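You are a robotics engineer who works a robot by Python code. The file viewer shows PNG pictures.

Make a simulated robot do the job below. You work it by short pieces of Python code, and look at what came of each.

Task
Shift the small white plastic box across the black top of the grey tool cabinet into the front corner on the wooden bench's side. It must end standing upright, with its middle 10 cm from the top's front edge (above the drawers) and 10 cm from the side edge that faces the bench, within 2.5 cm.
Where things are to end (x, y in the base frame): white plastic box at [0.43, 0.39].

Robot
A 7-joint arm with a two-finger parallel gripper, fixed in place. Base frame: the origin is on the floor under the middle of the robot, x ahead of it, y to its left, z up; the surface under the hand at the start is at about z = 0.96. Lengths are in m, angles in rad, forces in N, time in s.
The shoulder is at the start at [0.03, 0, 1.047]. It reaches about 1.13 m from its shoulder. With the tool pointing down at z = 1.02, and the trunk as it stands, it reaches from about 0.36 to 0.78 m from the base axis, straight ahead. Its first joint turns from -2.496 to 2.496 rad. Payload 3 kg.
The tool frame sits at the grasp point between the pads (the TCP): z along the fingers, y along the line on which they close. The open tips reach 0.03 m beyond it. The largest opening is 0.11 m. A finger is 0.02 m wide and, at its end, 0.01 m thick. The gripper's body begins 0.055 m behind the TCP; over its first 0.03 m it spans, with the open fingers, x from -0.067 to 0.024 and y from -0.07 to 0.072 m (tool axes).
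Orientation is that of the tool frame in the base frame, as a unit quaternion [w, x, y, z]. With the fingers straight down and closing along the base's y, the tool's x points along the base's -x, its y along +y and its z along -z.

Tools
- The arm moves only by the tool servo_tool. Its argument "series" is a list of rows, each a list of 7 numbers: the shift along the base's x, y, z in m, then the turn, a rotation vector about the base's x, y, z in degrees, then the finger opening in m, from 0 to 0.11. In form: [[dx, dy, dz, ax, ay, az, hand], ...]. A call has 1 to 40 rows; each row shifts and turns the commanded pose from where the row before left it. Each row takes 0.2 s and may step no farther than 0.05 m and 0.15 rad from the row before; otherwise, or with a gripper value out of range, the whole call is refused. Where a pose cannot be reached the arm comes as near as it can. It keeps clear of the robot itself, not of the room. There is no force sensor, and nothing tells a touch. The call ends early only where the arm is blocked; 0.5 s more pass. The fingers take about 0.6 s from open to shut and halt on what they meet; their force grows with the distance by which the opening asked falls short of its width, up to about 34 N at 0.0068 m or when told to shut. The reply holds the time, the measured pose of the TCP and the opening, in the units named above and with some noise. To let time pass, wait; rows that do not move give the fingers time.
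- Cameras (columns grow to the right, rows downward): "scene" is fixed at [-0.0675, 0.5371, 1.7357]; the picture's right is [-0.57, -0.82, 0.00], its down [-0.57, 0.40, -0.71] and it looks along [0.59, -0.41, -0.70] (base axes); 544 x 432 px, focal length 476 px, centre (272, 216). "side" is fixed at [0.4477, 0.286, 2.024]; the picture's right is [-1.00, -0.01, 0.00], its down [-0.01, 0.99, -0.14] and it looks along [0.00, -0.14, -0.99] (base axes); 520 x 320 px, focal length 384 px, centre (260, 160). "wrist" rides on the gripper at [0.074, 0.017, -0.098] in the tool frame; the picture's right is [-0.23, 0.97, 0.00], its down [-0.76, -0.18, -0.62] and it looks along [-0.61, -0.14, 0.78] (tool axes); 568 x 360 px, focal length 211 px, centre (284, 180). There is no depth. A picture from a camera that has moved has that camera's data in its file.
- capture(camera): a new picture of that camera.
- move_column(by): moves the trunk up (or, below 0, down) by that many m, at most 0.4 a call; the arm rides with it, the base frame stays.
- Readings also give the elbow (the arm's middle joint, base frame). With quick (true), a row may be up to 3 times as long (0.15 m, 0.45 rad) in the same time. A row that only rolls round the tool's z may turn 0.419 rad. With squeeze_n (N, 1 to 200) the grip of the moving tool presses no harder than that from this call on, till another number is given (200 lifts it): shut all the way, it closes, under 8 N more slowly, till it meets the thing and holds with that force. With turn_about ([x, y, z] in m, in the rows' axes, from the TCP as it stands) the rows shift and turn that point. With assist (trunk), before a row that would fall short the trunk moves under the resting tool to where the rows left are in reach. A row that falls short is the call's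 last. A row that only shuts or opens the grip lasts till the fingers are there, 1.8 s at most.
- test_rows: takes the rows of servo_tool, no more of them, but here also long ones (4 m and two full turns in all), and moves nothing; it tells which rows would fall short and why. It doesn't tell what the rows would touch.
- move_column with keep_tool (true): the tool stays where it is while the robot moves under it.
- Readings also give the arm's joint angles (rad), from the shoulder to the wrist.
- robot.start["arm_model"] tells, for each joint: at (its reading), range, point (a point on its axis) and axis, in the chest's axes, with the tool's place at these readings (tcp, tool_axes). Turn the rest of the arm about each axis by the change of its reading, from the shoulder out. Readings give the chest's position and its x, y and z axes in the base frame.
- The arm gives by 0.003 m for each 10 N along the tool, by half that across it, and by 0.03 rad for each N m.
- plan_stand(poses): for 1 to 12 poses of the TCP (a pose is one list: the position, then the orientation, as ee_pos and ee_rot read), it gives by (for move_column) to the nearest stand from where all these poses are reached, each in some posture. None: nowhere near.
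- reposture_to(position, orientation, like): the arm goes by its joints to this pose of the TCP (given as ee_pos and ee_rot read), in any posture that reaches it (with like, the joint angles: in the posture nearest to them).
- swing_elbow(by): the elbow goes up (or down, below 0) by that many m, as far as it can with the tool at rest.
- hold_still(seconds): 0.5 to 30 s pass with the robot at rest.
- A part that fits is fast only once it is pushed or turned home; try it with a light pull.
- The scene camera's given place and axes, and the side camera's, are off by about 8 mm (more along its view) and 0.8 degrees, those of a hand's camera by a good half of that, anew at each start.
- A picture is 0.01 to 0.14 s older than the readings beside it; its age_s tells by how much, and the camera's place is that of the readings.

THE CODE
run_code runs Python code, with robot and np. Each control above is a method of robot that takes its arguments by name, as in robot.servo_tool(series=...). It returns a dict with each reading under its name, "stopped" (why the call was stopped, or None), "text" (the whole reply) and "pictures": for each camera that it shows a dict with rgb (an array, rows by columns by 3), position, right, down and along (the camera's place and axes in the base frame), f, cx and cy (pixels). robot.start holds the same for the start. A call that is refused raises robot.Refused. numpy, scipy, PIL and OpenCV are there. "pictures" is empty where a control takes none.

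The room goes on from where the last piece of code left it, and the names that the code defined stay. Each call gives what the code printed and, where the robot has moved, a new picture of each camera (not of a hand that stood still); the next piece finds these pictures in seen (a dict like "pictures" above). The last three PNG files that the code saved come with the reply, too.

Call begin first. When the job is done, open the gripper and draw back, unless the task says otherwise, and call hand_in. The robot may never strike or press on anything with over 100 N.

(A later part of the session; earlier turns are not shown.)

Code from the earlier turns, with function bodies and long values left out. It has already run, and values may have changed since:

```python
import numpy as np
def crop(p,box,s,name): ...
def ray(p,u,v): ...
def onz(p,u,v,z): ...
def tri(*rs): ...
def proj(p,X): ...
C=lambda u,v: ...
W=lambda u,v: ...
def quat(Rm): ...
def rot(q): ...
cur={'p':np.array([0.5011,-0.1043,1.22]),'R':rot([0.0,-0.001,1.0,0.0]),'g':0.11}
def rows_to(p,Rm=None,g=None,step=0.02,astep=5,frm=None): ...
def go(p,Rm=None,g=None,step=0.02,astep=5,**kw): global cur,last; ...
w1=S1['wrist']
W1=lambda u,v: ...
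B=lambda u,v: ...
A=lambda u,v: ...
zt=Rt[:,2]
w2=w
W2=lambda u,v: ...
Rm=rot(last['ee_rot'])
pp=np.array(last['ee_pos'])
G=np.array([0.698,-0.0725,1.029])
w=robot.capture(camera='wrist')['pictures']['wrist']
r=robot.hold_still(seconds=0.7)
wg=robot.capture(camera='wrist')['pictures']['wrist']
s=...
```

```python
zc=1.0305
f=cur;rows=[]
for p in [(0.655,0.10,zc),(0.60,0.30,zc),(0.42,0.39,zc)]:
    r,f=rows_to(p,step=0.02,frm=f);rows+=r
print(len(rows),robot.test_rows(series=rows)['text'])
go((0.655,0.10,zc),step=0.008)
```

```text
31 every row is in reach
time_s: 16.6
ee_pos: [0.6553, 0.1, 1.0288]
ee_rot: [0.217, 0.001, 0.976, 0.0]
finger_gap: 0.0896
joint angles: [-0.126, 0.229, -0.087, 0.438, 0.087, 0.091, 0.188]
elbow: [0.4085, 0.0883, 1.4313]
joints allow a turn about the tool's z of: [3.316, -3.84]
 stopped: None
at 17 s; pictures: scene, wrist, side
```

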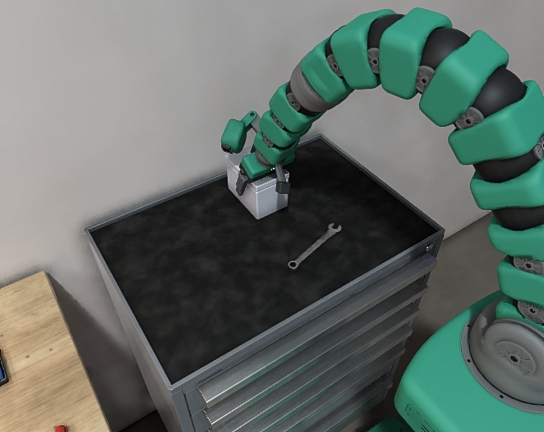

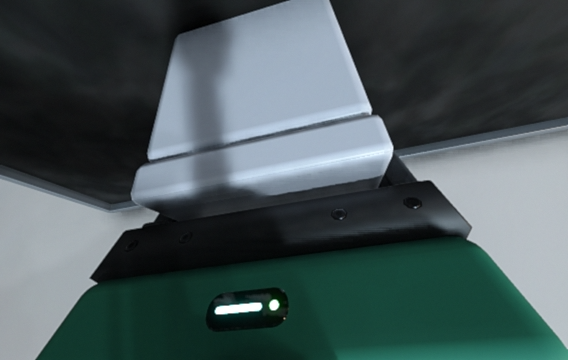

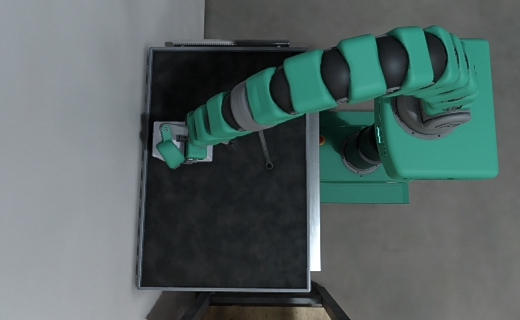

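```python
go((0.60,0.30,zc),step=0.008)
go((0.50,0.355,zc),step=0.008)
```

```text
time_s: 23.0
ee_pos: [0.6007, 0.3018, 1.0321]
ee_rot: [0.216, 0.001, 0.977, 0.0]
finger_gap: 0.0896
joint angles: [-0.312, 0.237, -0.302, 0.393, 0.305, 0.154, 0.557]
elbow: [0.3367, 0.2511, 1.4107]
joints allow a turn about the tool's z of: [2.618, -4.189]
 stopped: None
time_s: 26.6
ee_pos: [0.4995, 0.3571, 1.0297]
ee_rot: [0.216, 0.001, 0.977, 0.0]
finger_gap: 0.0896
joint angles: [-0.543, 0.202, -0.339, 0.447, 0.428, 0.14, 0.668]
elbow: [0.2467, 0.3021, 1.4198]
joints allow a turn about the tool's z of: [2.618, -4.538]
 stopped: None
at 27 s; pictures: scene, wrist, side
```

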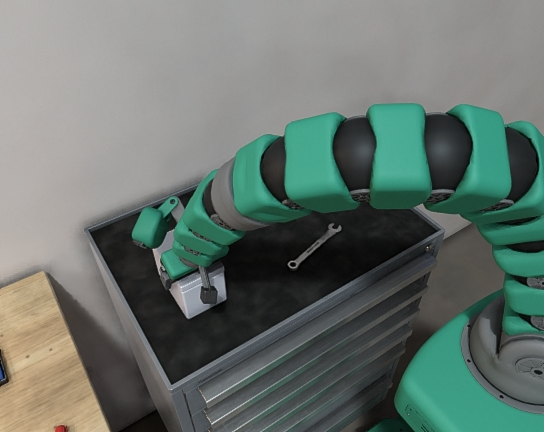

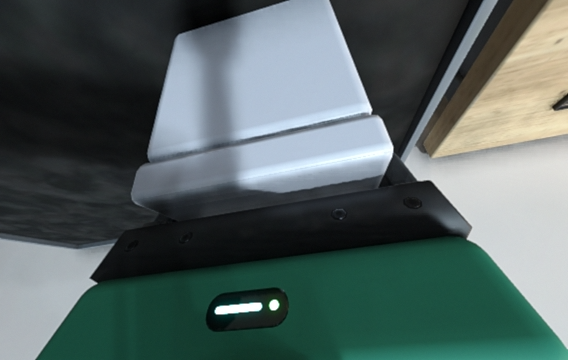

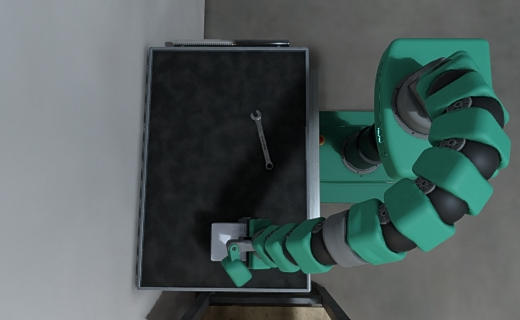

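```python
go((0.4165,0.388,1.030),step=0.006)
go((0.4165,0.388,1.0285),step=0.006)
r=robot.hold_still(seconds=0.5);print(r['ee_pos'],r['ee_rot'])
s=robot.capture(camera='scene')['pictures']['scene'];crop(s,(120,230,280,400),6,'a.png')
s=robot.capture(camera='side')['pictures']['side'];crop(s,(200,200,340,310),7,'b.png')
```

```text
time_s: 30.0
ee_pos: [0.4138, 0.3871, 1.0291]
ee_rot: [0.216, 0.001, 0.977, 0.0]
finger_gap: 0.0896
joint angles: [-0.742, 0.182, -0.37, 0.48, 0.524, 0.14, 0.766]
elbow: [0.1666, 0.3293, 1.42]
joints allow a turn about the tool's z of: [2.443, -4.887]
 stopped: None
time_s: 31.1
ee_pos: [0.4142, 0.3887, 1.0286]
ee_rot: [0.216, 0.0, 0.976, 0.001]
finger_gap: 0.0896
joint angles: [-0.74, 0.183, -0.372, 0.48, 0.525, 0.14, 0.77]
elbow: [0.1641, 0.3287, 1.4171]
joints allow a turn about the tool's z of: [2.443, -4.887]
 stopped: None
[0.4143, 0.3887, 1.0286] [0.216, 0.001, 0.976, 0.001]
at 32 s; pictures: scene, wrist, side, a.png, b.png
```

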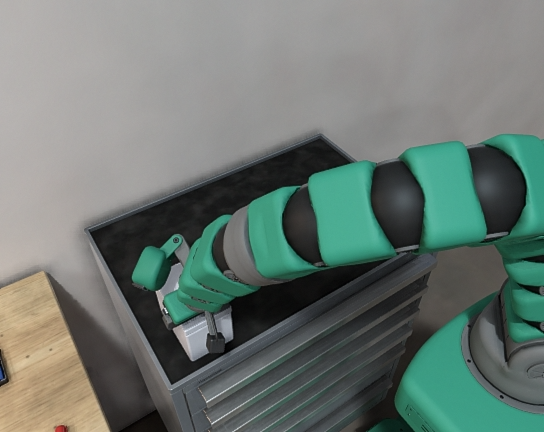

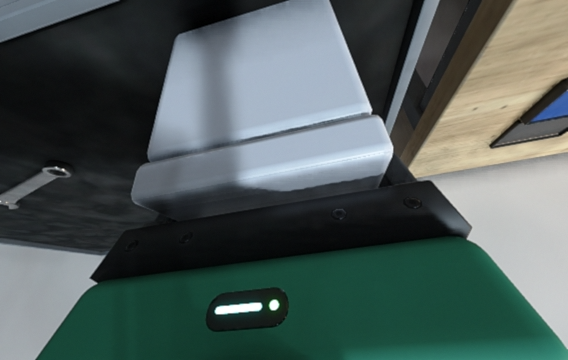

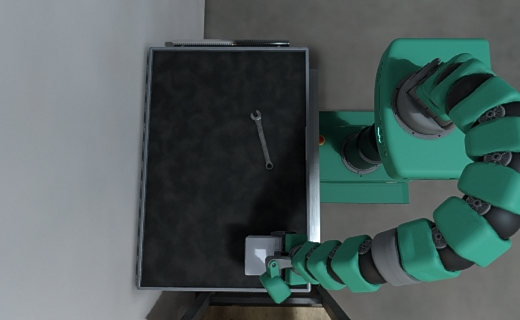

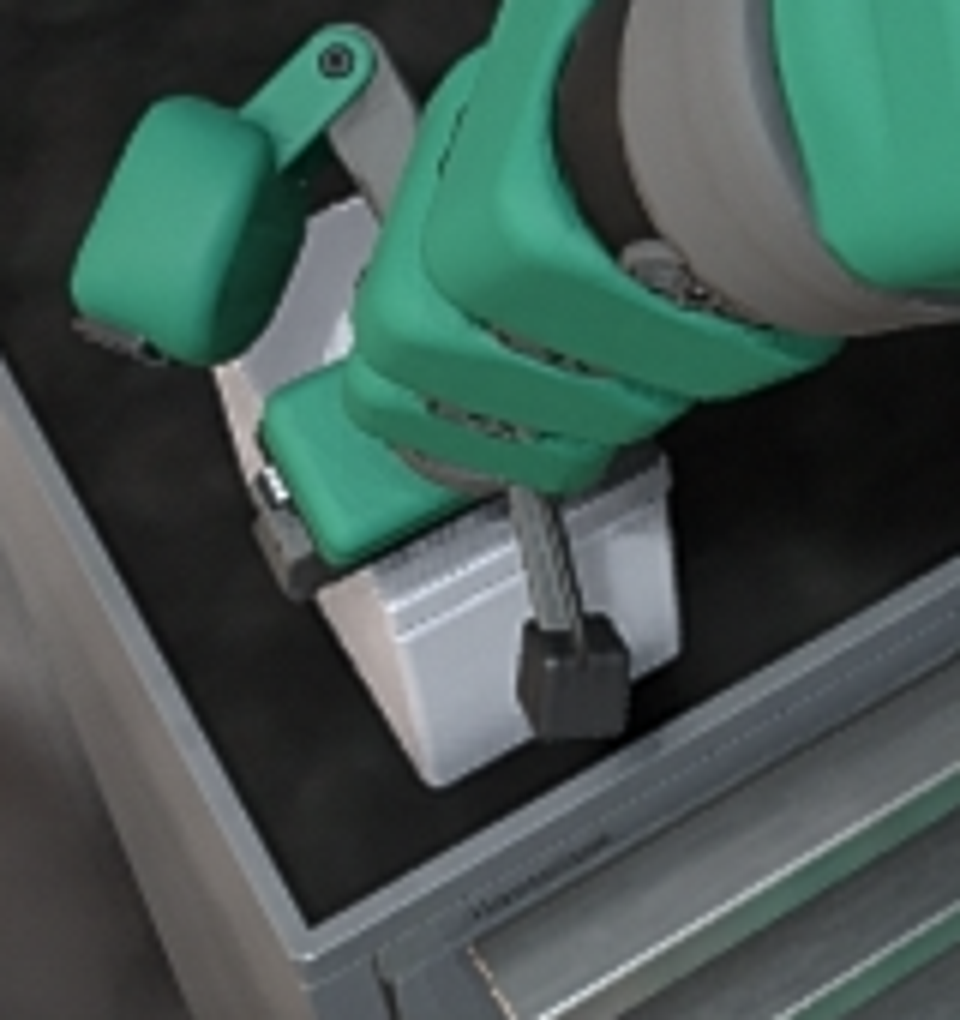

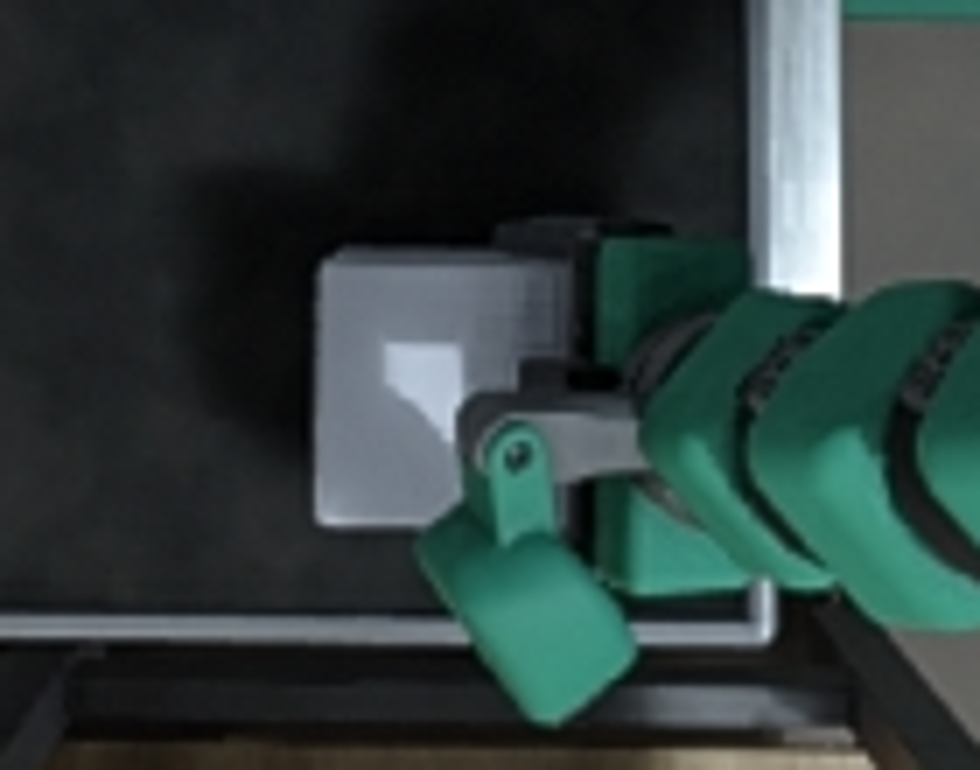

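```python
r=robot.servo_tool(series=[[0,0,0,0,0,0,0.11]]*3); cur['g']=0.11
r=robot.hold_still(seconds=0.6);print(r['finger_gap'],r['ee_pos'])
if r['finger_gap']>0.105:
    go(cur['p']-0.09*zt,step=0.01)
    go(cur['p']+[0.02,0,0.08],step=0.02)
    f=cur;rr,_=rows_to((0.55,0.0,1.22),step=0.03)
    t=robot.test_rows(series=rr)['text'];print(t)
```

```text
0.1098 [0.4148, 0.3899, 1.0285]
time_s: 35.5
ee_pos: [0.3784, 0.3863, 1.1128]
ee_rot: [0.216, 0.001, 0.976, 0.001]
finger_gap: 0.1098
joint angles: [-0.796, 0.115, -0.375, 0.482, 0.525, 0.208, 0.764]
elbow: [0.1106, 0.3002, 1.4751]
joints allow a turn about the tool's z of: [2.443, -4.712]
 stopped: None
time_s: 37.0
ee_pos: [0.3983, 0.3881, 1.1898]
ee_rot: [0.216, 0.001, 0.976, 0.001]
finger_gap: 0.1098
joint angles: [-0.677, 0.086, -0.37, 0.429, 0.466, 0.286, 0.735]
elbow: [0.1152, 0.2797, 1.5156]
joints allow a turn about the tool's z of: [2.443, -4.538]
 stopped: None
every row is in reach
at 37 s; pictures: scene, wrist, side
```

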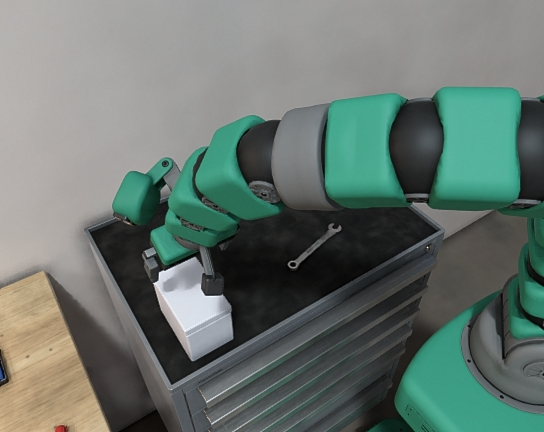

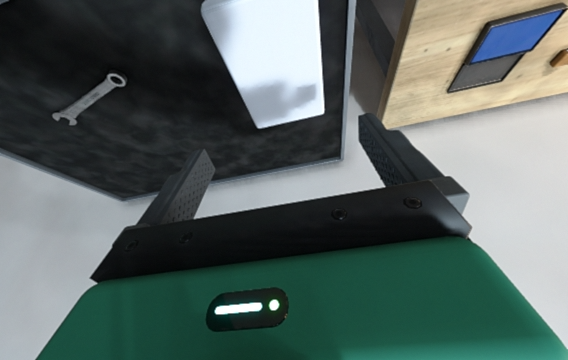

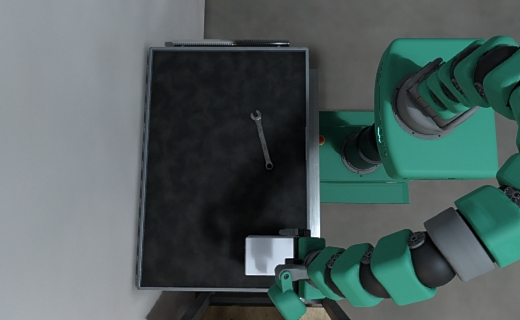

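```python
S3=dict(seen)
go((0.55,0.0,1.22),step=0.025)
s1=robot.capture(camera='scene')['pictures']['scene'];crop(s1,(120,240,280,400),6,'a.png')
s2=robot.capture(camera='side')['pictures']['side'];crop(s2,(220,210,330,305),9,'b.png')
```

```text
time_s: 40.8
ee_pos: [0.5489, 0.0006, 1.2218]
ee_rot: [0.216, 0.001, 0.976, 0.0]
finger_gap: 0.1098
joint angles: [-0.003, 0.051, 0.007, 0.487, -0.017, 0.202, 0.012]
elbow: [0.2559, 0.0, 1.5699]
joints allow a turn about the tool's z of: [3.665, -3.665]
 stopped: None
at 41 s; pictures: scene, wrist, side, a.png, b.png
```

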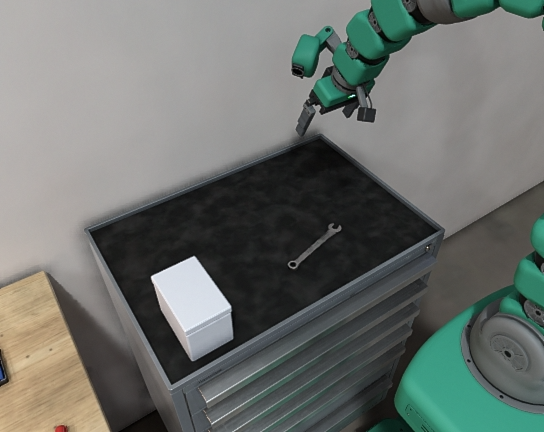

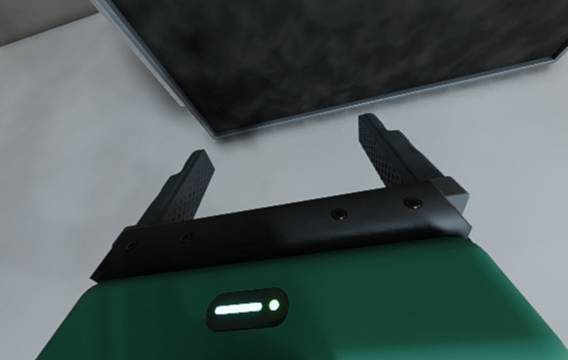

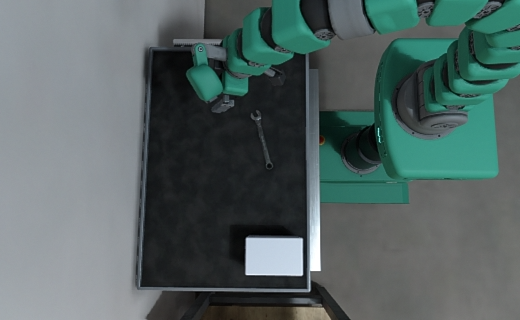

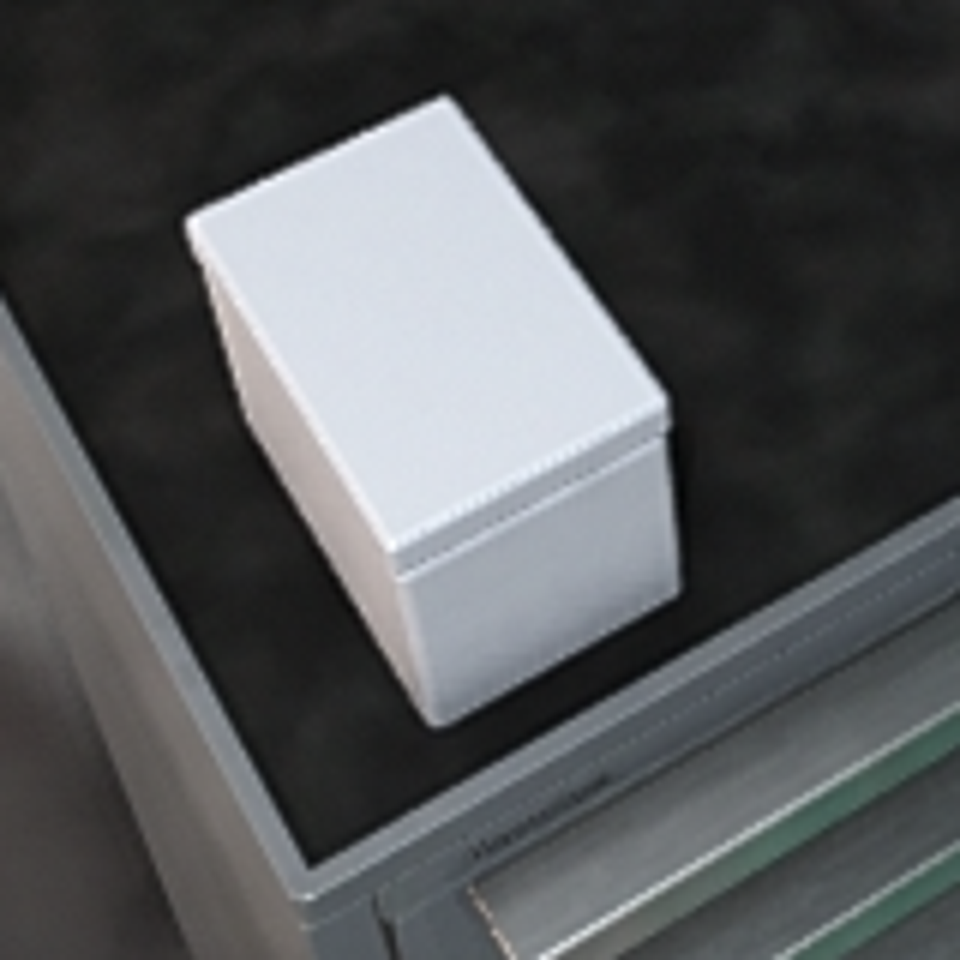

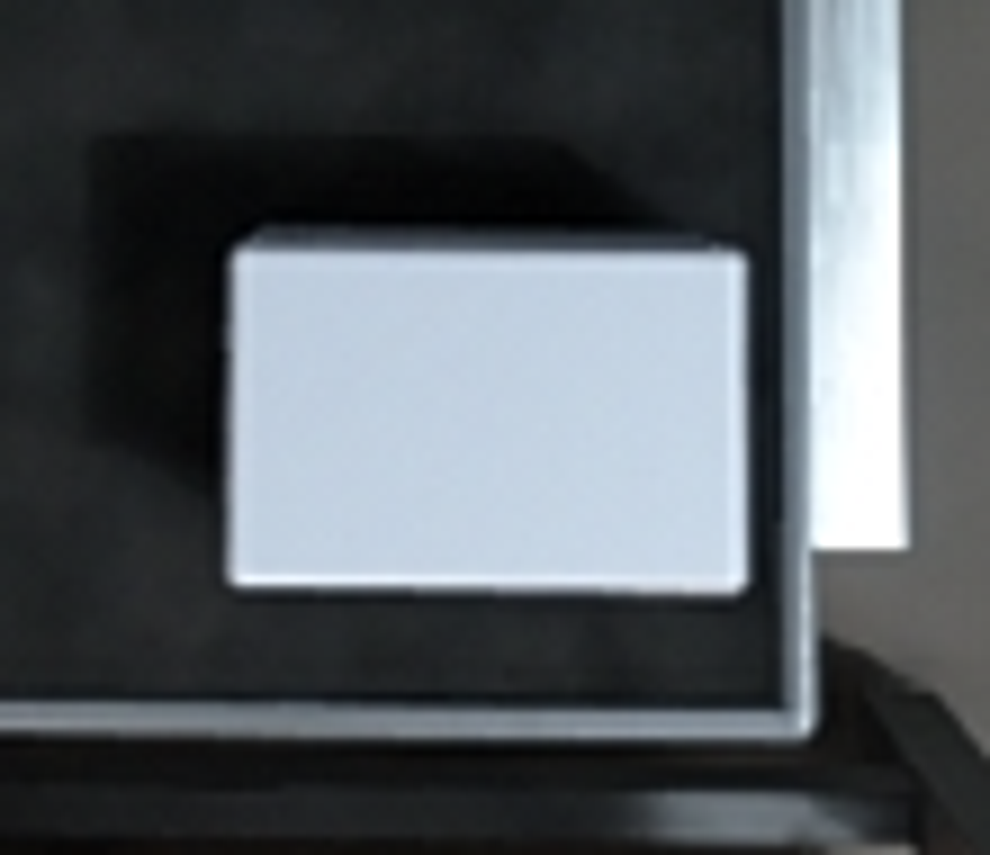

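```python
A=lambda u,v:(120+u/6,240+v/6);B=lambda u,v:(220+u/9,210+v/9)
ta=[A(183,220),A(447,92),A(670,395),A(393,552)];tb=[B(228,590),B(230,245),B(748,251),B(749,596)]
for nm,p,t,c in [('scene',s1,ta,A(302,903)),('side',s2,tb,B(818,742))]:
    m=np.mean([onz(p,*x,1.056) for x in t],0);k=onz(p,*c,0.97)
    print(nm,m,k,'from front %.3f from side %.3f'%(m[0]-k[0],k[1]-m[1]))
m=np.mean([tri(ray(s1,*a),ray(s2,*b))[0] for a,b in zip(ta,tb)],0);k=tri(ray(s1,*A(302,903)),ray(s2,*B(818,742)))[0]
print('both',m,k,m-k)
w=S3['wrist'];print('wrist far corners',onz(w,257,128,1.056),onz(w,325,114,1.056))
```

```text
scene [0.4302 0.3652 1.056 ] [0.3293 0.4675 0.97  ] from front 0.101 from side 0.102
side [0.4118 0.3848 1.056 ] [0.3119 0.4851 0.97  ] from front 0.100 from side 0.100
both [0.411  0.3771 1.0858] [0.3144 0.4746 1.0028] [ 0.0966 -0.0975  0.083 ]
wrist far corners [0.4992 0.3403 1.056 ] [0.5014 0.4301 1.056 ]
at 41 s; pictures: none, as the robot has not moved
```

Request:
hand_in()

```text
Handed in.
```

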